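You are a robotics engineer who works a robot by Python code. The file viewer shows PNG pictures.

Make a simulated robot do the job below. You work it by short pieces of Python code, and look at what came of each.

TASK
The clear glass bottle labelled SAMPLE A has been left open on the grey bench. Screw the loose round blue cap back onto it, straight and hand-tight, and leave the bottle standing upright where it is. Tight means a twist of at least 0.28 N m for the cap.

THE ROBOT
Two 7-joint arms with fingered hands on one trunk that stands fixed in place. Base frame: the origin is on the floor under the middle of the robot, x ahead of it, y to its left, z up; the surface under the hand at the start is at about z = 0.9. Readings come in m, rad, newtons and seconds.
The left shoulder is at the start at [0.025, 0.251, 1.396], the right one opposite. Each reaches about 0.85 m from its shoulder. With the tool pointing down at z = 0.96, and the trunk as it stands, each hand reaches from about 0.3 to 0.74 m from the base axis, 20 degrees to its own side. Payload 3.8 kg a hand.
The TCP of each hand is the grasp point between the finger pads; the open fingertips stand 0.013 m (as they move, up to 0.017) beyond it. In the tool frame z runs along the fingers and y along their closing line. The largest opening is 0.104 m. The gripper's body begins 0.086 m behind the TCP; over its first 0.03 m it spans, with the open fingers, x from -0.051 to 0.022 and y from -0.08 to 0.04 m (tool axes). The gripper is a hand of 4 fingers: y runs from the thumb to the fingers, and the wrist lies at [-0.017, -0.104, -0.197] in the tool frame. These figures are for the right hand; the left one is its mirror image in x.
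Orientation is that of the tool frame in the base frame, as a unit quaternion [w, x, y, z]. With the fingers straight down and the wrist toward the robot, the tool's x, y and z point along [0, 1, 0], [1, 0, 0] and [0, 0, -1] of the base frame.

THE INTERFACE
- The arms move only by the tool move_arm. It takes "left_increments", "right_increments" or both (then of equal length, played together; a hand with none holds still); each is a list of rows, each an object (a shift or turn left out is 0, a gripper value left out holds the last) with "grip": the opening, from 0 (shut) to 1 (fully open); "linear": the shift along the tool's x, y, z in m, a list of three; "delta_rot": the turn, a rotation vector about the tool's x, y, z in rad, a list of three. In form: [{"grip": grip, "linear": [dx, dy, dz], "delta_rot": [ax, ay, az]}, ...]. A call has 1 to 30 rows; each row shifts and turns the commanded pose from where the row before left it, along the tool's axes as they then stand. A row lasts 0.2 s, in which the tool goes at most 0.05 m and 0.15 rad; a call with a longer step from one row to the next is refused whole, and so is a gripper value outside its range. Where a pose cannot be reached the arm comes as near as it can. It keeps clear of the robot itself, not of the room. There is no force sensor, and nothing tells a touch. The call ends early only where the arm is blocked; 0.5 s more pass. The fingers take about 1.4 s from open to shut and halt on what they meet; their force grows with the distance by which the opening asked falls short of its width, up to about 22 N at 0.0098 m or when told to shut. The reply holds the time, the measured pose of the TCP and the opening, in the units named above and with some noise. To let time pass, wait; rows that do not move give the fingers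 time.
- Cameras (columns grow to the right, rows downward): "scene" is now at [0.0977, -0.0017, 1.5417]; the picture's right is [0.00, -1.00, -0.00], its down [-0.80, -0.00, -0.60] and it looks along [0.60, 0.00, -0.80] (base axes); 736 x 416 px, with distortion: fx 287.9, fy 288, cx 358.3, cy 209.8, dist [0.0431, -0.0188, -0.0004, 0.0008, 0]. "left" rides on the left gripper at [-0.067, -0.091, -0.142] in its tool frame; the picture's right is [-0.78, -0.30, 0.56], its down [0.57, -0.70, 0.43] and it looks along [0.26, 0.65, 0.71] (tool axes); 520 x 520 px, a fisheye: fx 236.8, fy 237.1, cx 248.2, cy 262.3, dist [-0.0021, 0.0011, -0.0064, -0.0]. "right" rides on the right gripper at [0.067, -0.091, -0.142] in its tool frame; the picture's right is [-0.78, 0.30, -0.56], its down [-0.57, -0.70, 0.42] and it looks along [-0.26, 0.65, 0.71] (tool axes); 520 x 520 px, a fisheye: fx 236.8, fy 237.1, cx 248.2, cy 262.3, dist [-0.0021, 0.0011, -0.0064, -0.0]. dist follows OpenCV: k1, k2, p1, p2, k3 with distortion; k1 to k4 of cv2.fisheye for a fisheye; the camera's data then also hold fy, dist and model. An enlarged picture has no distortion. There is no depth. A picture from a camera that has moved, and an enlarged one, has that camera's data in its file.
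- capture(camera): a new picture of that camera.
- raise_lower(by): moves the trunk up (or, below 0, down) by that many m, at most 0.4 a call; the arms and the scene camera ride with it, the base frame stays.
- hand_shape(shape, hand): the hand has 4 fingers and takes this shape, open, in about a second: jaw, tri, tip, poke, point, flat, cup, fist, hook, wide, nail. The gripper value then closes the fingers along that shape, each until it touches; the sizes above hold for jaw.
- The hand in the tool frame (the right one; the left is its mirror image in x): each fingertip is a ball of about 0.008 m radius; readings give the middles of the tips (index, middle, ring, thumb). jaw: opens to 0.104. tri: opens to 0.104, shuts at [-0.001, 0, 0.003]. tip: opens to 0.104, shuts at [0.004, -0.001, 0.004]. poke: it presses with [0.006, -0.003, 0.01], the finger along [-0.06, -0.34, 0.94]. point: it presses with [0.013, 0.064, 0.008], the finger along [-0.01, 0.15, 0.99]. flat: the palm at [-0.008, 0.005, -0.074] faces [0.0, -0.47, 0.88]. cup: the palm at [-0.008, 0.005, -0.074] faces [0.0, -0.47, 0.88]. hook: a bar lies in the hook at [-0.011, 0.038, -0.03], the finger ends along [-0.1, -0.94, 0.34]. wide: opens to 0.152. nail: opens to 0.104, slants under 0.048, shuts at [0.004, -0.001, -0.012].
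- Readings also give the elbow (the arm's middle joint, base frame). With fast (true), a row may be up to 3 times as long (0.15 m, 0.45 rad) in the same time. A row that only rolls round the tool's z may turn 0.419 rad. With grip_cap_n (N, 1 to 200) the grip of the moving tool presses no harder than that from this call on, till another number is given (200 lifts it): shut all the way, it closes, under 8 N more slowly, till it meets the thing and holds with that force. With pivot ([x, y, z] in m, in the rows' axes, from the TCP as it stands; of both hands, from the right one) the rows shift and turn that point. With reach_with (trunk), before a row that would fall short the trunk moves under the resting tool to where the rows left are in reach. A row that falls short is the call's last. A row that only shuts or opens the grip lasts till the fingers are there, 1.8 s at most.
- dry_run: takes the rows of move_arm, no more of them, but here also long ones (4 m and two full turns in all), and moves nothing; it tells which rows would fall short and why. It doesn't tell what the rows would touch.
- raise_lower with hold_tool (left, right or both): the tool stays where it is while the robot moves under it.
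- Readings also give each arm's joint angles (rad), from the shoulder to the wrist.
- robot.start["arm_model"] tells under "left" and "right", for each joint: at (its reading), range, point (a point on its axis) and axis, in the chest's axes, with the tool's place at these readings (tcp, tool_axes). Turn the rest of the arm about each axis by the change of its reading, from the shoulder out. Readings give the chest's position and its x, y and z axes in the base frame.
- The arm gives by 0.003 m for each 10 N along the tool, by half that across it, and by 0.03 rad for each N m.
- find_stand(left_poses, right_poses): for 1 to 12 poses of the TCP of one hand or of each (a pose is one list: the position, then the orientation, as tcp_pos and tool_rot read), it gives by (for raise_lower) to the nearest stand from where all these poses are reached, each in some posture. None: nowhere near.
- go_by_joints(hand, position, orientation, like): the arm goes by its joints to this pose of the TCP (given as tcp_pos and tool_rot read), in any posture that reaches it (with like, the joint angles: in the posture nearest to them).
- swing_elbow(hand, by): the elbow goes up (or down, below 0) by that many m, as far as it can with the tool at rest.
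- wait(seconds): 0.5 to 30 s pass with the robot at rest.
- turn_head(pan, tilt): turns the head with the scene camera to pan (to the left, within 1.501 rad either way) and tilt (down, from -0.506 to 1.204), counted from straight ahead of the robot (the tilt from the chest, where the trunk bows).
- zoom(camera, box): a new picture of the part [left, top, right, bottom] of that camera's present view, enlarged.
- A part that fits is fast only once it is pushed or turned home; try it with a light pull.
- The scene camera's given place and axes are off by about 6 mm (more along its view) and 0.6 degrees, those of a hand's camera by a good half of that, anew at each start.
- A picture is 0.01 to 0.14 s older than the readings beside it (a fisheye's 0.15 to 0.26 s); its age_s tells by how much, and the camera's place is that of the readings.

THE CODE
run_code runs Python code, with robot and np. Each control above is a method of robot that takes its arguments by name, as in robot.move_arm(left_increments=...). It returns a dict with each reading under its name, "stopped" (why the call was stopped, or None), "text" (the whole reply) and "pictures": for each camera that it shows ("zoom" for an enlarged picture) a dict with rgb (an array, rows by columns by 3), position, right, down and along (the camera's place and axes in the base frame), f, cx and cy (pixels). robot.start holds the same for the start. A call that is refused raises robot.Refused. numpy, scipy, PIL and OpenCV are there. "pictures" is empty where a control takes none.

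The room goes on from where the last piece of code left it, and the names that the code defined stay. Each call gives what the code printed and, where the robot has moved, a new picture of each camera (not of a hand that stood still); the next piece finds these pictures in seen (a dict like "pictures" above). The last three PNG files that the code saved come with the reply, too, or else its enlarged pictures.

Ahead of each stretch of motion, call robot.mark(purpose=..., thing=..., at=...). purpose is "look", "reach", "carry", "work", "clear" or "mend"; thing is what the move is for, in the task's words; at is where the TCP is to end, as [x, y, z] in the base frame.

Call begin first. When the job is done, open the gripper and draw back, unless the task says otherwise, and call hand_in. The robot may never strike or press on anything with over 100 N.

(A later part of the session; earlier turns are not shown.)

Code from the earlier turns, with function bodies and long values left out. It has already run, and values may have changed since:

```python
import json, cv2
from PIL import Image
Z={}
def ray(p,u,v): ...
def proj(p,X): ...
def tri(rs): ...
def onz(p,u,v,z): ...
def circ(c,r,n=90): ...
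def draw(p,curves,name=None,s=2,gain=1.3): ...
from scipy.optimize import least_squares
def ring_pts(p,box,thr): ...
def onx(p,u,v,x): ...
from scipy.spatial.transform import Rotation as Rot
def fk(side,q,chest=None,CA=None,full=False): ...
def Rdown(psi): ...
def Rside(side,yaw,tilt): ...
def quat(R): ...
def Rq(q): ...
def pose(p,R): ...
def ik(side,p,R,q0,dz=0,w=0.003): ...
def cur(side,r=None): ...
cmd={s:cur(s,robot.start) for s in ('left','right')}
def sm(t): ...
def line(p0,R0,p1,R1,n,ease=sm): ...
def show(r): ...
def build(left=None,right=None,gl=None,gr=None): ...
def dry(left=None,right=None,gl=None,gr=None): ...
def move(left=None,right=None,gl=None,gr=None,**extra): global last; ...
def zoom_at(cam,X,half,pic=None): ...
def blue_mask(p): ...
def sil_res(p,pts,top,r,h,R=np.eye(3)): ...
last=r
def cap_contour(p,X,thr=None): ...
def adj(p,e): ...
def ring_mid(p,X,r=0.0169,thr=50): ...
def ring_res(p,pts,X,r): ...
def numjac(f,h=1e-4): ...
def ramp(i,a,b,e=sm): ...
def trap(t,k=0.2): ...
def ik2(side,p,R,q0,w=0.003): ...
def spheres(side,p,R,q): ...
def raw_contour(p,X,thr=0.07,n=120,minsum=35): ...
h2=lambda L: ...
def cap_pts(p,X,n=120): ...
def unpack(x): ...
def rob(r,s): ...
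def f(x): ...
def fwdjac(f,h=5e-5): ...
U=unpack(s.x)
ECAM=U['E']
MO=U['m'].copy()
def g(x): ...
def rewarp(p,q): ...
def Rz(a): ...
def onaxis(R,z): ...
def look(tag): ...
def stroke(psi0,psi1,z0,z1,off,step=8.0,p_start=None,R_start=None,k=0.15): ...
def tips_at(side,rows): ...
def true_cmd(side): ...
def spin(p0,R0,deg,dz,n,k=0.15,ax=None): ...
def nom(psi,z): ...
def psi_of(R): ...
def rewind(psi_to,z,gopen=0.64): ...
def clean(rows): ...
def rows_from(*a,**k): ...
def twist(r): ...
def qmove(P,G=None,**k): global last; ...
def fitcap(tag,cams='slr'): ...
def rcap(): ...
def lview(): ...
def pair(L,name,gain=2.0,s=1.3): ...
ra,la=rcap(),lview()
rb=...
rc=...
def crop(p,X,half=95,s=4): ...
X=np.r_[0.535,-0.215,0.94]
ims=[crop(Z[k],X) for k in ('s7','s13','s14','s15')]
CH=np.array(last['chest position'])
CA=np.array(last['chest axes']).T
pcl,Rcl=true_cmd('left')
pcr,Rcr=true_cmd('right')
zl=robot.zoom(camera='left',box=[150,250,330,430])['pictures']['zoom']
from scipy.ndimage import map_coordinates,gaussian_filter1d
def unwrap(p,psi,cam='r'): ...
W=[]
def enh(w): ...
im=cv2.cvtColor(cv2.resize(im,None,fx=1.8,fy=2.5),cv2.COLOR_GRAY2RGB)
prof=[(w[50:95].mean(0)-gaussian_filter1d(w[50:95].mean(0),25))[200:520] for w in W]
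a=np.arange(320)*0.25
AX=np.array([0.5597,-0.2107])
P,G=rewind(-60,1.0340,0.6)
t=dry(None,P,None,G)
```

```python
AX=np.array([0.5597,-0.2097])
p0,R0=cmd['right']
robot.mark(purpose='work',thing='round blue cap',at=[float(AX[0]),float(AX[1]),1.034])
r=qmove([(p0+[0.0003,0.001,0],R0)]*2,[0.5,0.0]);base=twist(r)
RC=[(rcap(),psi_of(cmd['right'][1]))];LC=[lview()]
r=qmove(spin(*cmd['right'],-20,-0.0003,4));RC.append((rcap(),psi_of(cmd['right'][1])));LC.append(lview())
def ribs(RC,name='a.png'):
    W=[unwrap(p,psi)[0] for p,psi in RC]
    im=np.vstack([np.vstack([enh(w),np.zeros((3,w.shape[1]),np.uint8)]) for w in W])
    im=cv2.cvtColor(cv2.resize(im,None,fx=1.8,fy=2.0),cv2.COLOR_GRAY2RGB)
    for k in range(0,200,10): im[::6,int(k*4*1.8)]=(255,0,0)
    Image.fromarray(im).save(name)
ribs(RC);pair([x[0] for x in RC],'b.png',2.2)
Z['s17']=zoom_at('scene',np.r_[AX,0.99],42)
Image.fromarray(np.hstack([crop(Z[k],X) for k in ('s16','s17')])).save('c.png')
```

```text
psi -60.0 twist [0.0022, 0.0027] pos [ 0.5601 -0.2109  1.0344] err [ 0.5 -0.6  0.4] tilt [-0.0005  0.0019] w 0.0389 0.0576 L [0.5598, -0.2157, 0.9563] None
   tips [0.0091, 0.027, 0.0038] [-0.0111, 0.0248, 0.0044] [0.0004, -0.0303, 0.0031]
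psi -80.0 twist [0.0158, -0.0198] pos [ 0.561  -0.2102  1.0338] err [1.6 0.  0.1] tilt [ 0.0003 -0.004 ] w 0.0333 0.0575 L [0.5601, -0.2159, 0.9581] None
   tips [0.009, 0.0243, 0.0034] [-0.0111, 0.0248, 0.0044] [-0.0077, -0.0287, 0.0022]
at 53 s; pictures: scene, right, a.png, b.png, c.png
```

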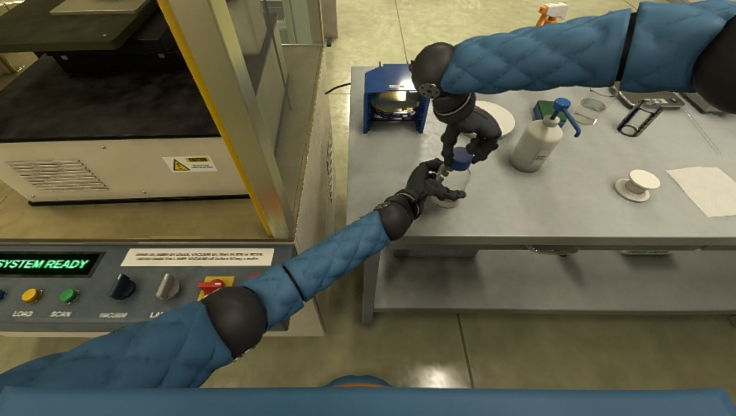

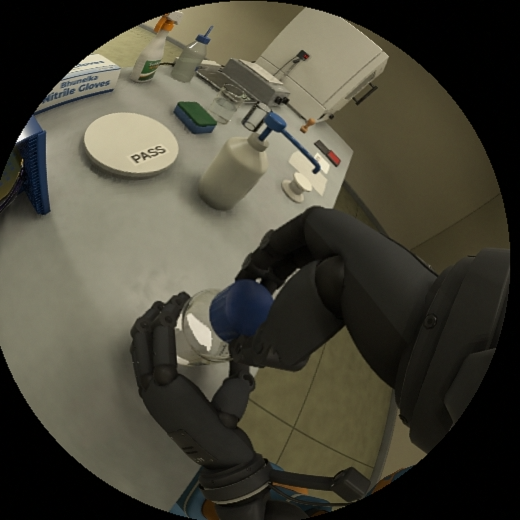

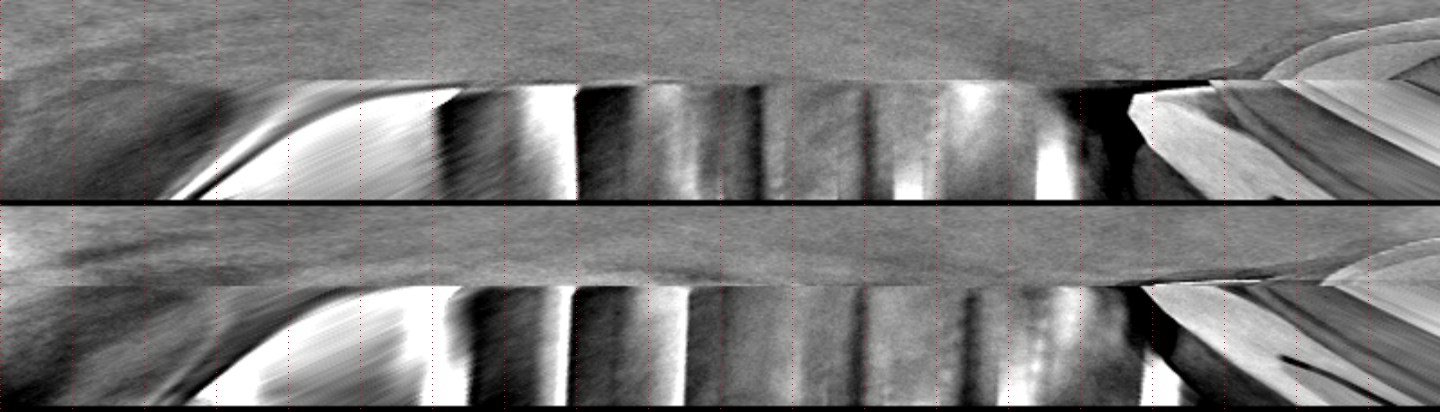

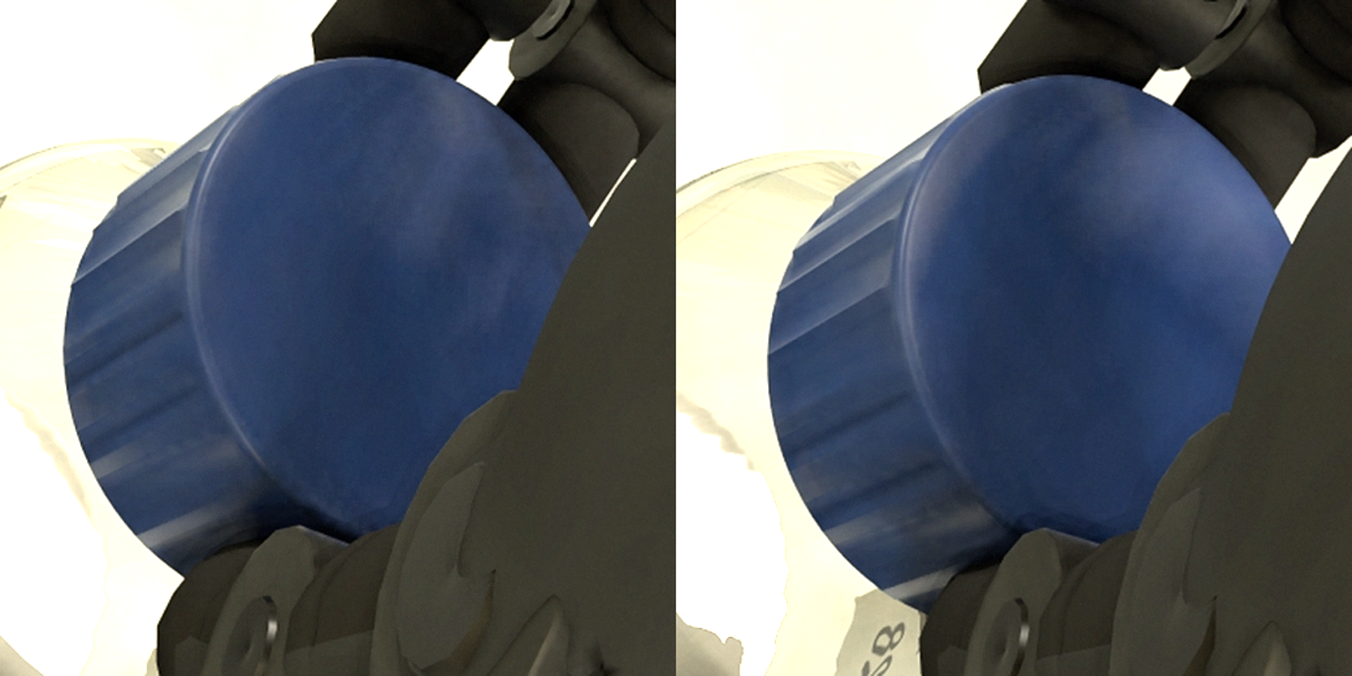

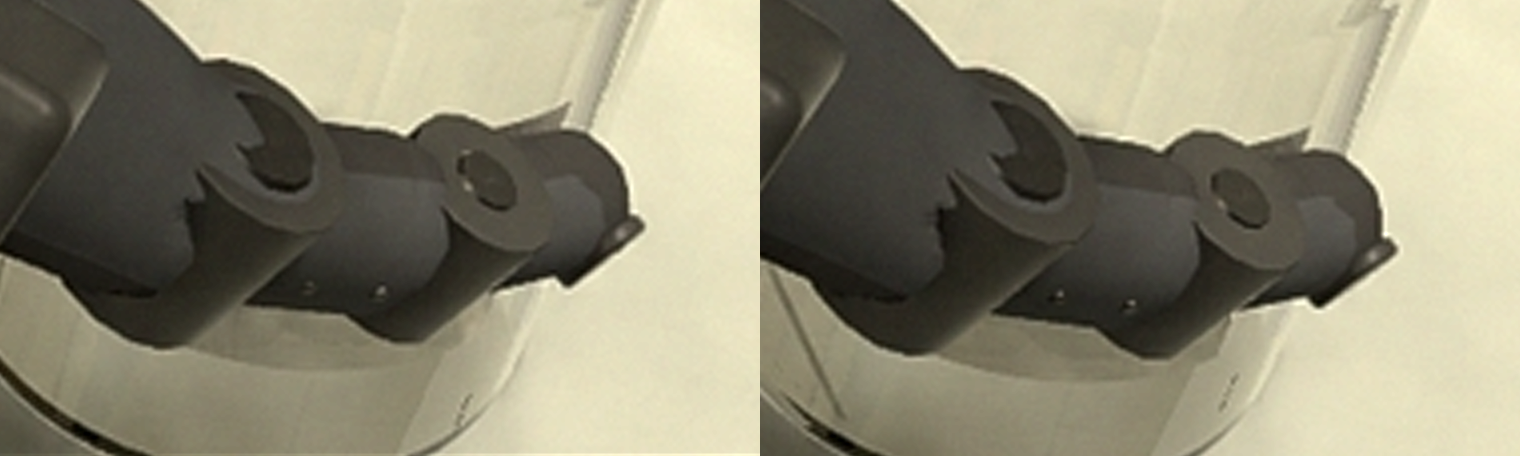

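```python
pr0,Rr0=cmd['right'];pl0,Rl0=cmd['left']
prE=np.array([0.52,-0.29,1.16]);plE=pl0-0.115*Rl0[:,2]+[0,0,0.02]
N=18;PR=[];PL=[];GR=[];GL=[]
for i in range(1,N+1):
    PR.append((np.r_[pr0[:2]+(prE[:2]-pr0[:2])*ramp(i,5,16),pr0[2]+(prE[2]-pr0[2])*ramp(i,0,12)],Rz(25*ramp(i,4,16))@Rr0));GR.append(0.72)
    PL.append((pl0-0.115*Rl0[:,2]*ramp(i,8,N)+np.array([0,0,0.02])*ramp(i,11,N),Rl0));GL.append(1.0 if i>=2 else None)
t=dry(PL,PR,GL,GR)
if 'every row is in reach' in t:
    robot.mark(purpose='clear',thing='round blue cap',at=[float(v) for v in prE])
    r=qmove([cmd['right']],[0.72])
    if r['right_grip_width']>0.06:
        robot.mark(purpose='clear',thing='clear glass bottle labelled SAMPLE A',at=[float(v) for v in plE])
        r=move(PL,PR,GL,GR)
        Z['s18']=zoom_at('scene',np.r_[AX,0.975],40);Z['l18']=zoom_at('left',np.r_[AX,0.98],85);Z['r18']=zoom_at('right',np.r_[AX,0.98],60)
```

```text
left_increments 18 max step 0.019503894158132938 0.0
right_increments 18 max step 0.017343301015662525 0.05646555629883369
every row is in reach
left fingertips at the last pose, as now bent (base frame): [[0.569, -0.108, 1.025], [0.571, -0.1, 1.005], [0.568, -0.089, 0.986], [0.497, -0.123, 1.015]]
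right fingertips at the last pose, as now bent (base frame): [[0.541, -0.304, 1.156], [0.526, -0.317, 1.156], [0.493, -0.303, 1.224], [0.497, -0.271, 1.158]]
psi -80.0 twist [-0.0023, 0.0003] pos [ 0.5613 -0.2098  1.0337] err [1.9 0.4 0. ] tilt [ 0.0043 -0.0036] w 0.0759 0.0572 L [0.5607, -0.214, 0.957] None
   tips [0.0107, 0.045, 0.0043] [-0.011, 0.0454, 0.0038] [-0.0007, -0.0467, 0.0033]
left pos [ 0.5324 -0.1088  1.0166] err mm [-0.3  1.4 -0.3] rot err [0.0015 0.0013 0.0023] w 0.0946 elbow [0.23, 0.3065, 1.0535] q [0.661, 0.257, -1.119, 1.655, -0.185, -0.628, 2.248]
right pos [ 0.5208 -0.2903  1.1605] err mm [ 0.8 -0.3  0.5] rot err [ 0.      0.     -0.0015] w 0.0759 elbow [0.2679, -0.4488, 1.4097] q [2.07, 0.747, -2.002, 1.88, 1.276, -1.658, 2.028]
clock 59.0 chest [0.0178, -0.0021, 1.305] stopped None
at 60 s; pictures: scene, right, left, 200_zoom.png, 202_zoom.png, 204_zoom.png
```

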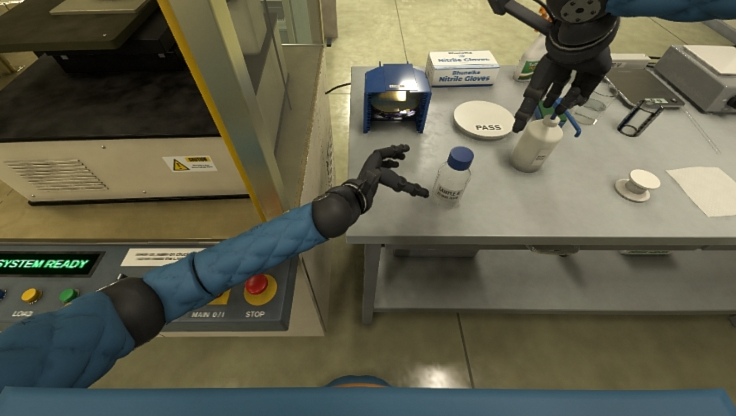

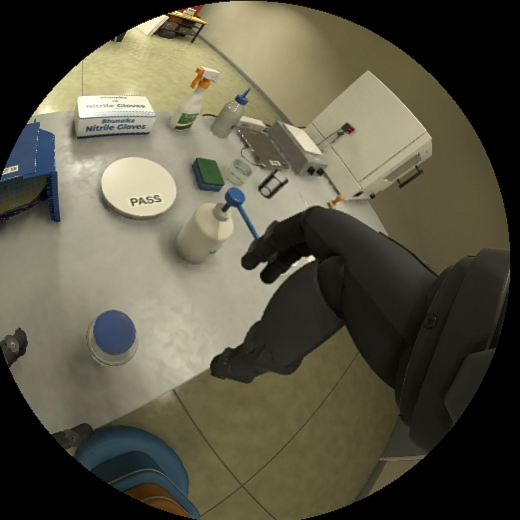

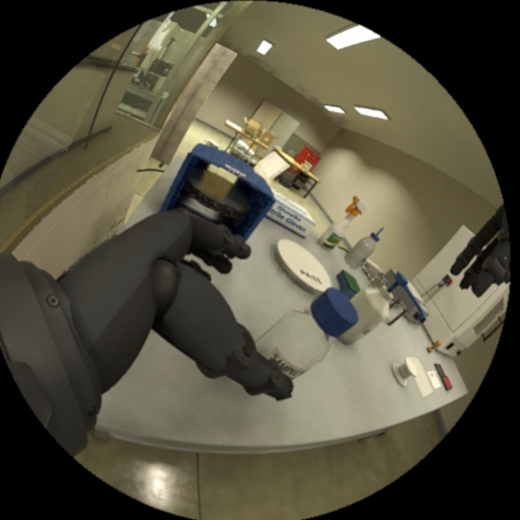

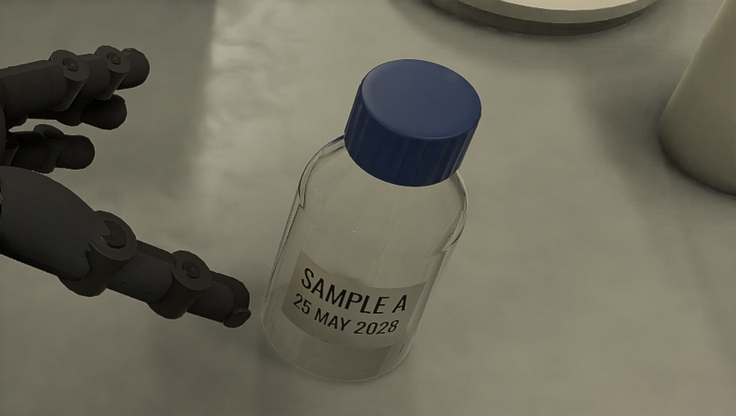

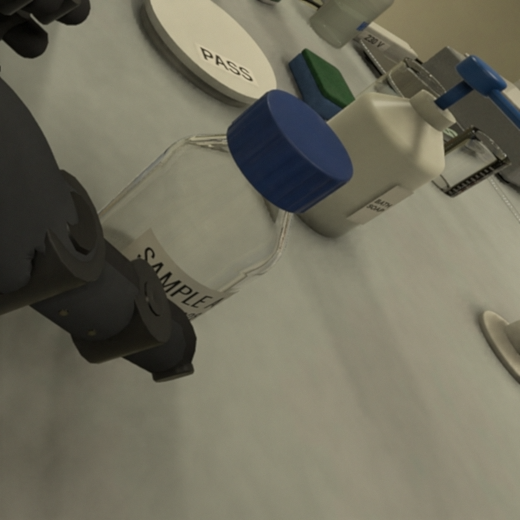

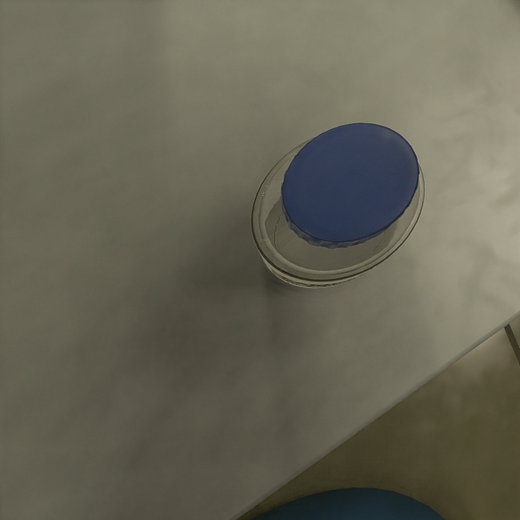

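```python
fc=fitcap('18');print('cap top',fc[:3],'tilt deg',np.degrees(np.hypot(*fc[3:5])),'shift from start mm',(fc[:2]-MO[:2])*1e3)
cv=[circ(fc[:3],U['r']),circ(fc[:3]-[0,0,U['h']],U['r']),circ(np.r_[fc[:2],0.9003],U['rb']),circ(np.r_[fc[:2],U['zs']],U['rb'])]
draw(adj(Z['s18'],ECAM['s']),cv,'a.png')
z=robot.zoom(camera='scene',box=[0,220,310,340])['pictures']['zoom'];Image.fromarray(z['rgb']).save('b.png')
z=robot.zoom(camera='scene',box=[345,0,736,250])['pictures']['zoom'];Image.fromarray(z['rgb']).save('c.png')
```

```text
cap top [ 0.5612 -0.2115  1.0379] tilt deg 0.6353644189594572 shift from start mm [-0.2292 -0.102 ]
at 63 s; pictures: a.png, b.png, c.png
```

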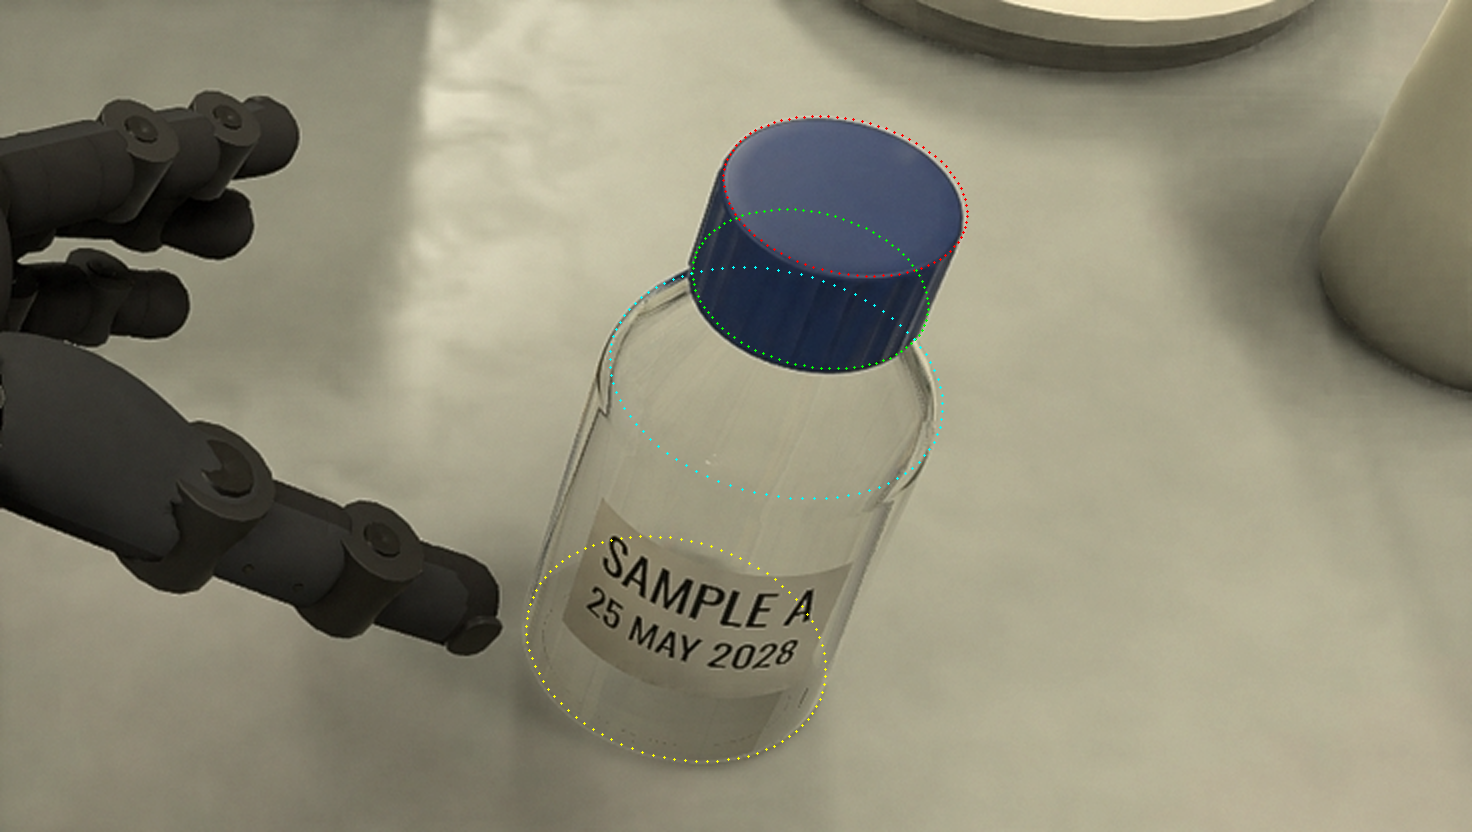

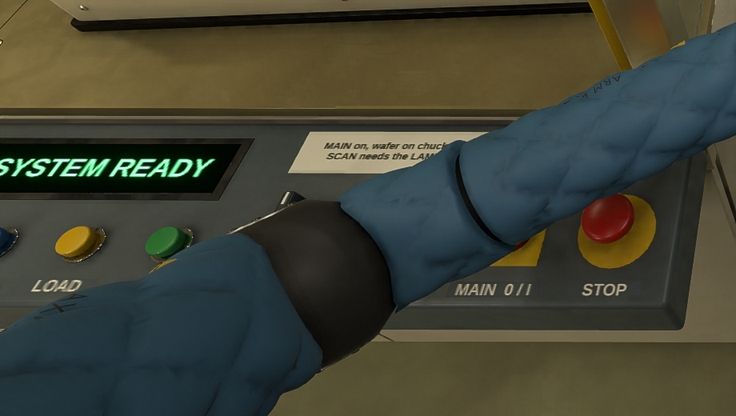

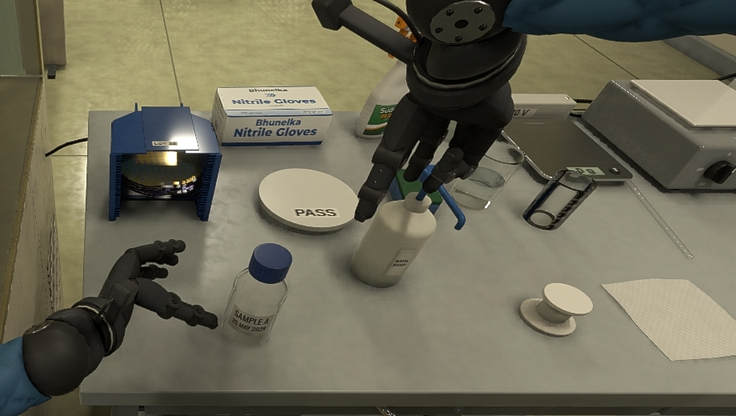

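Request:
hand_in()

```text
Handed in.
```

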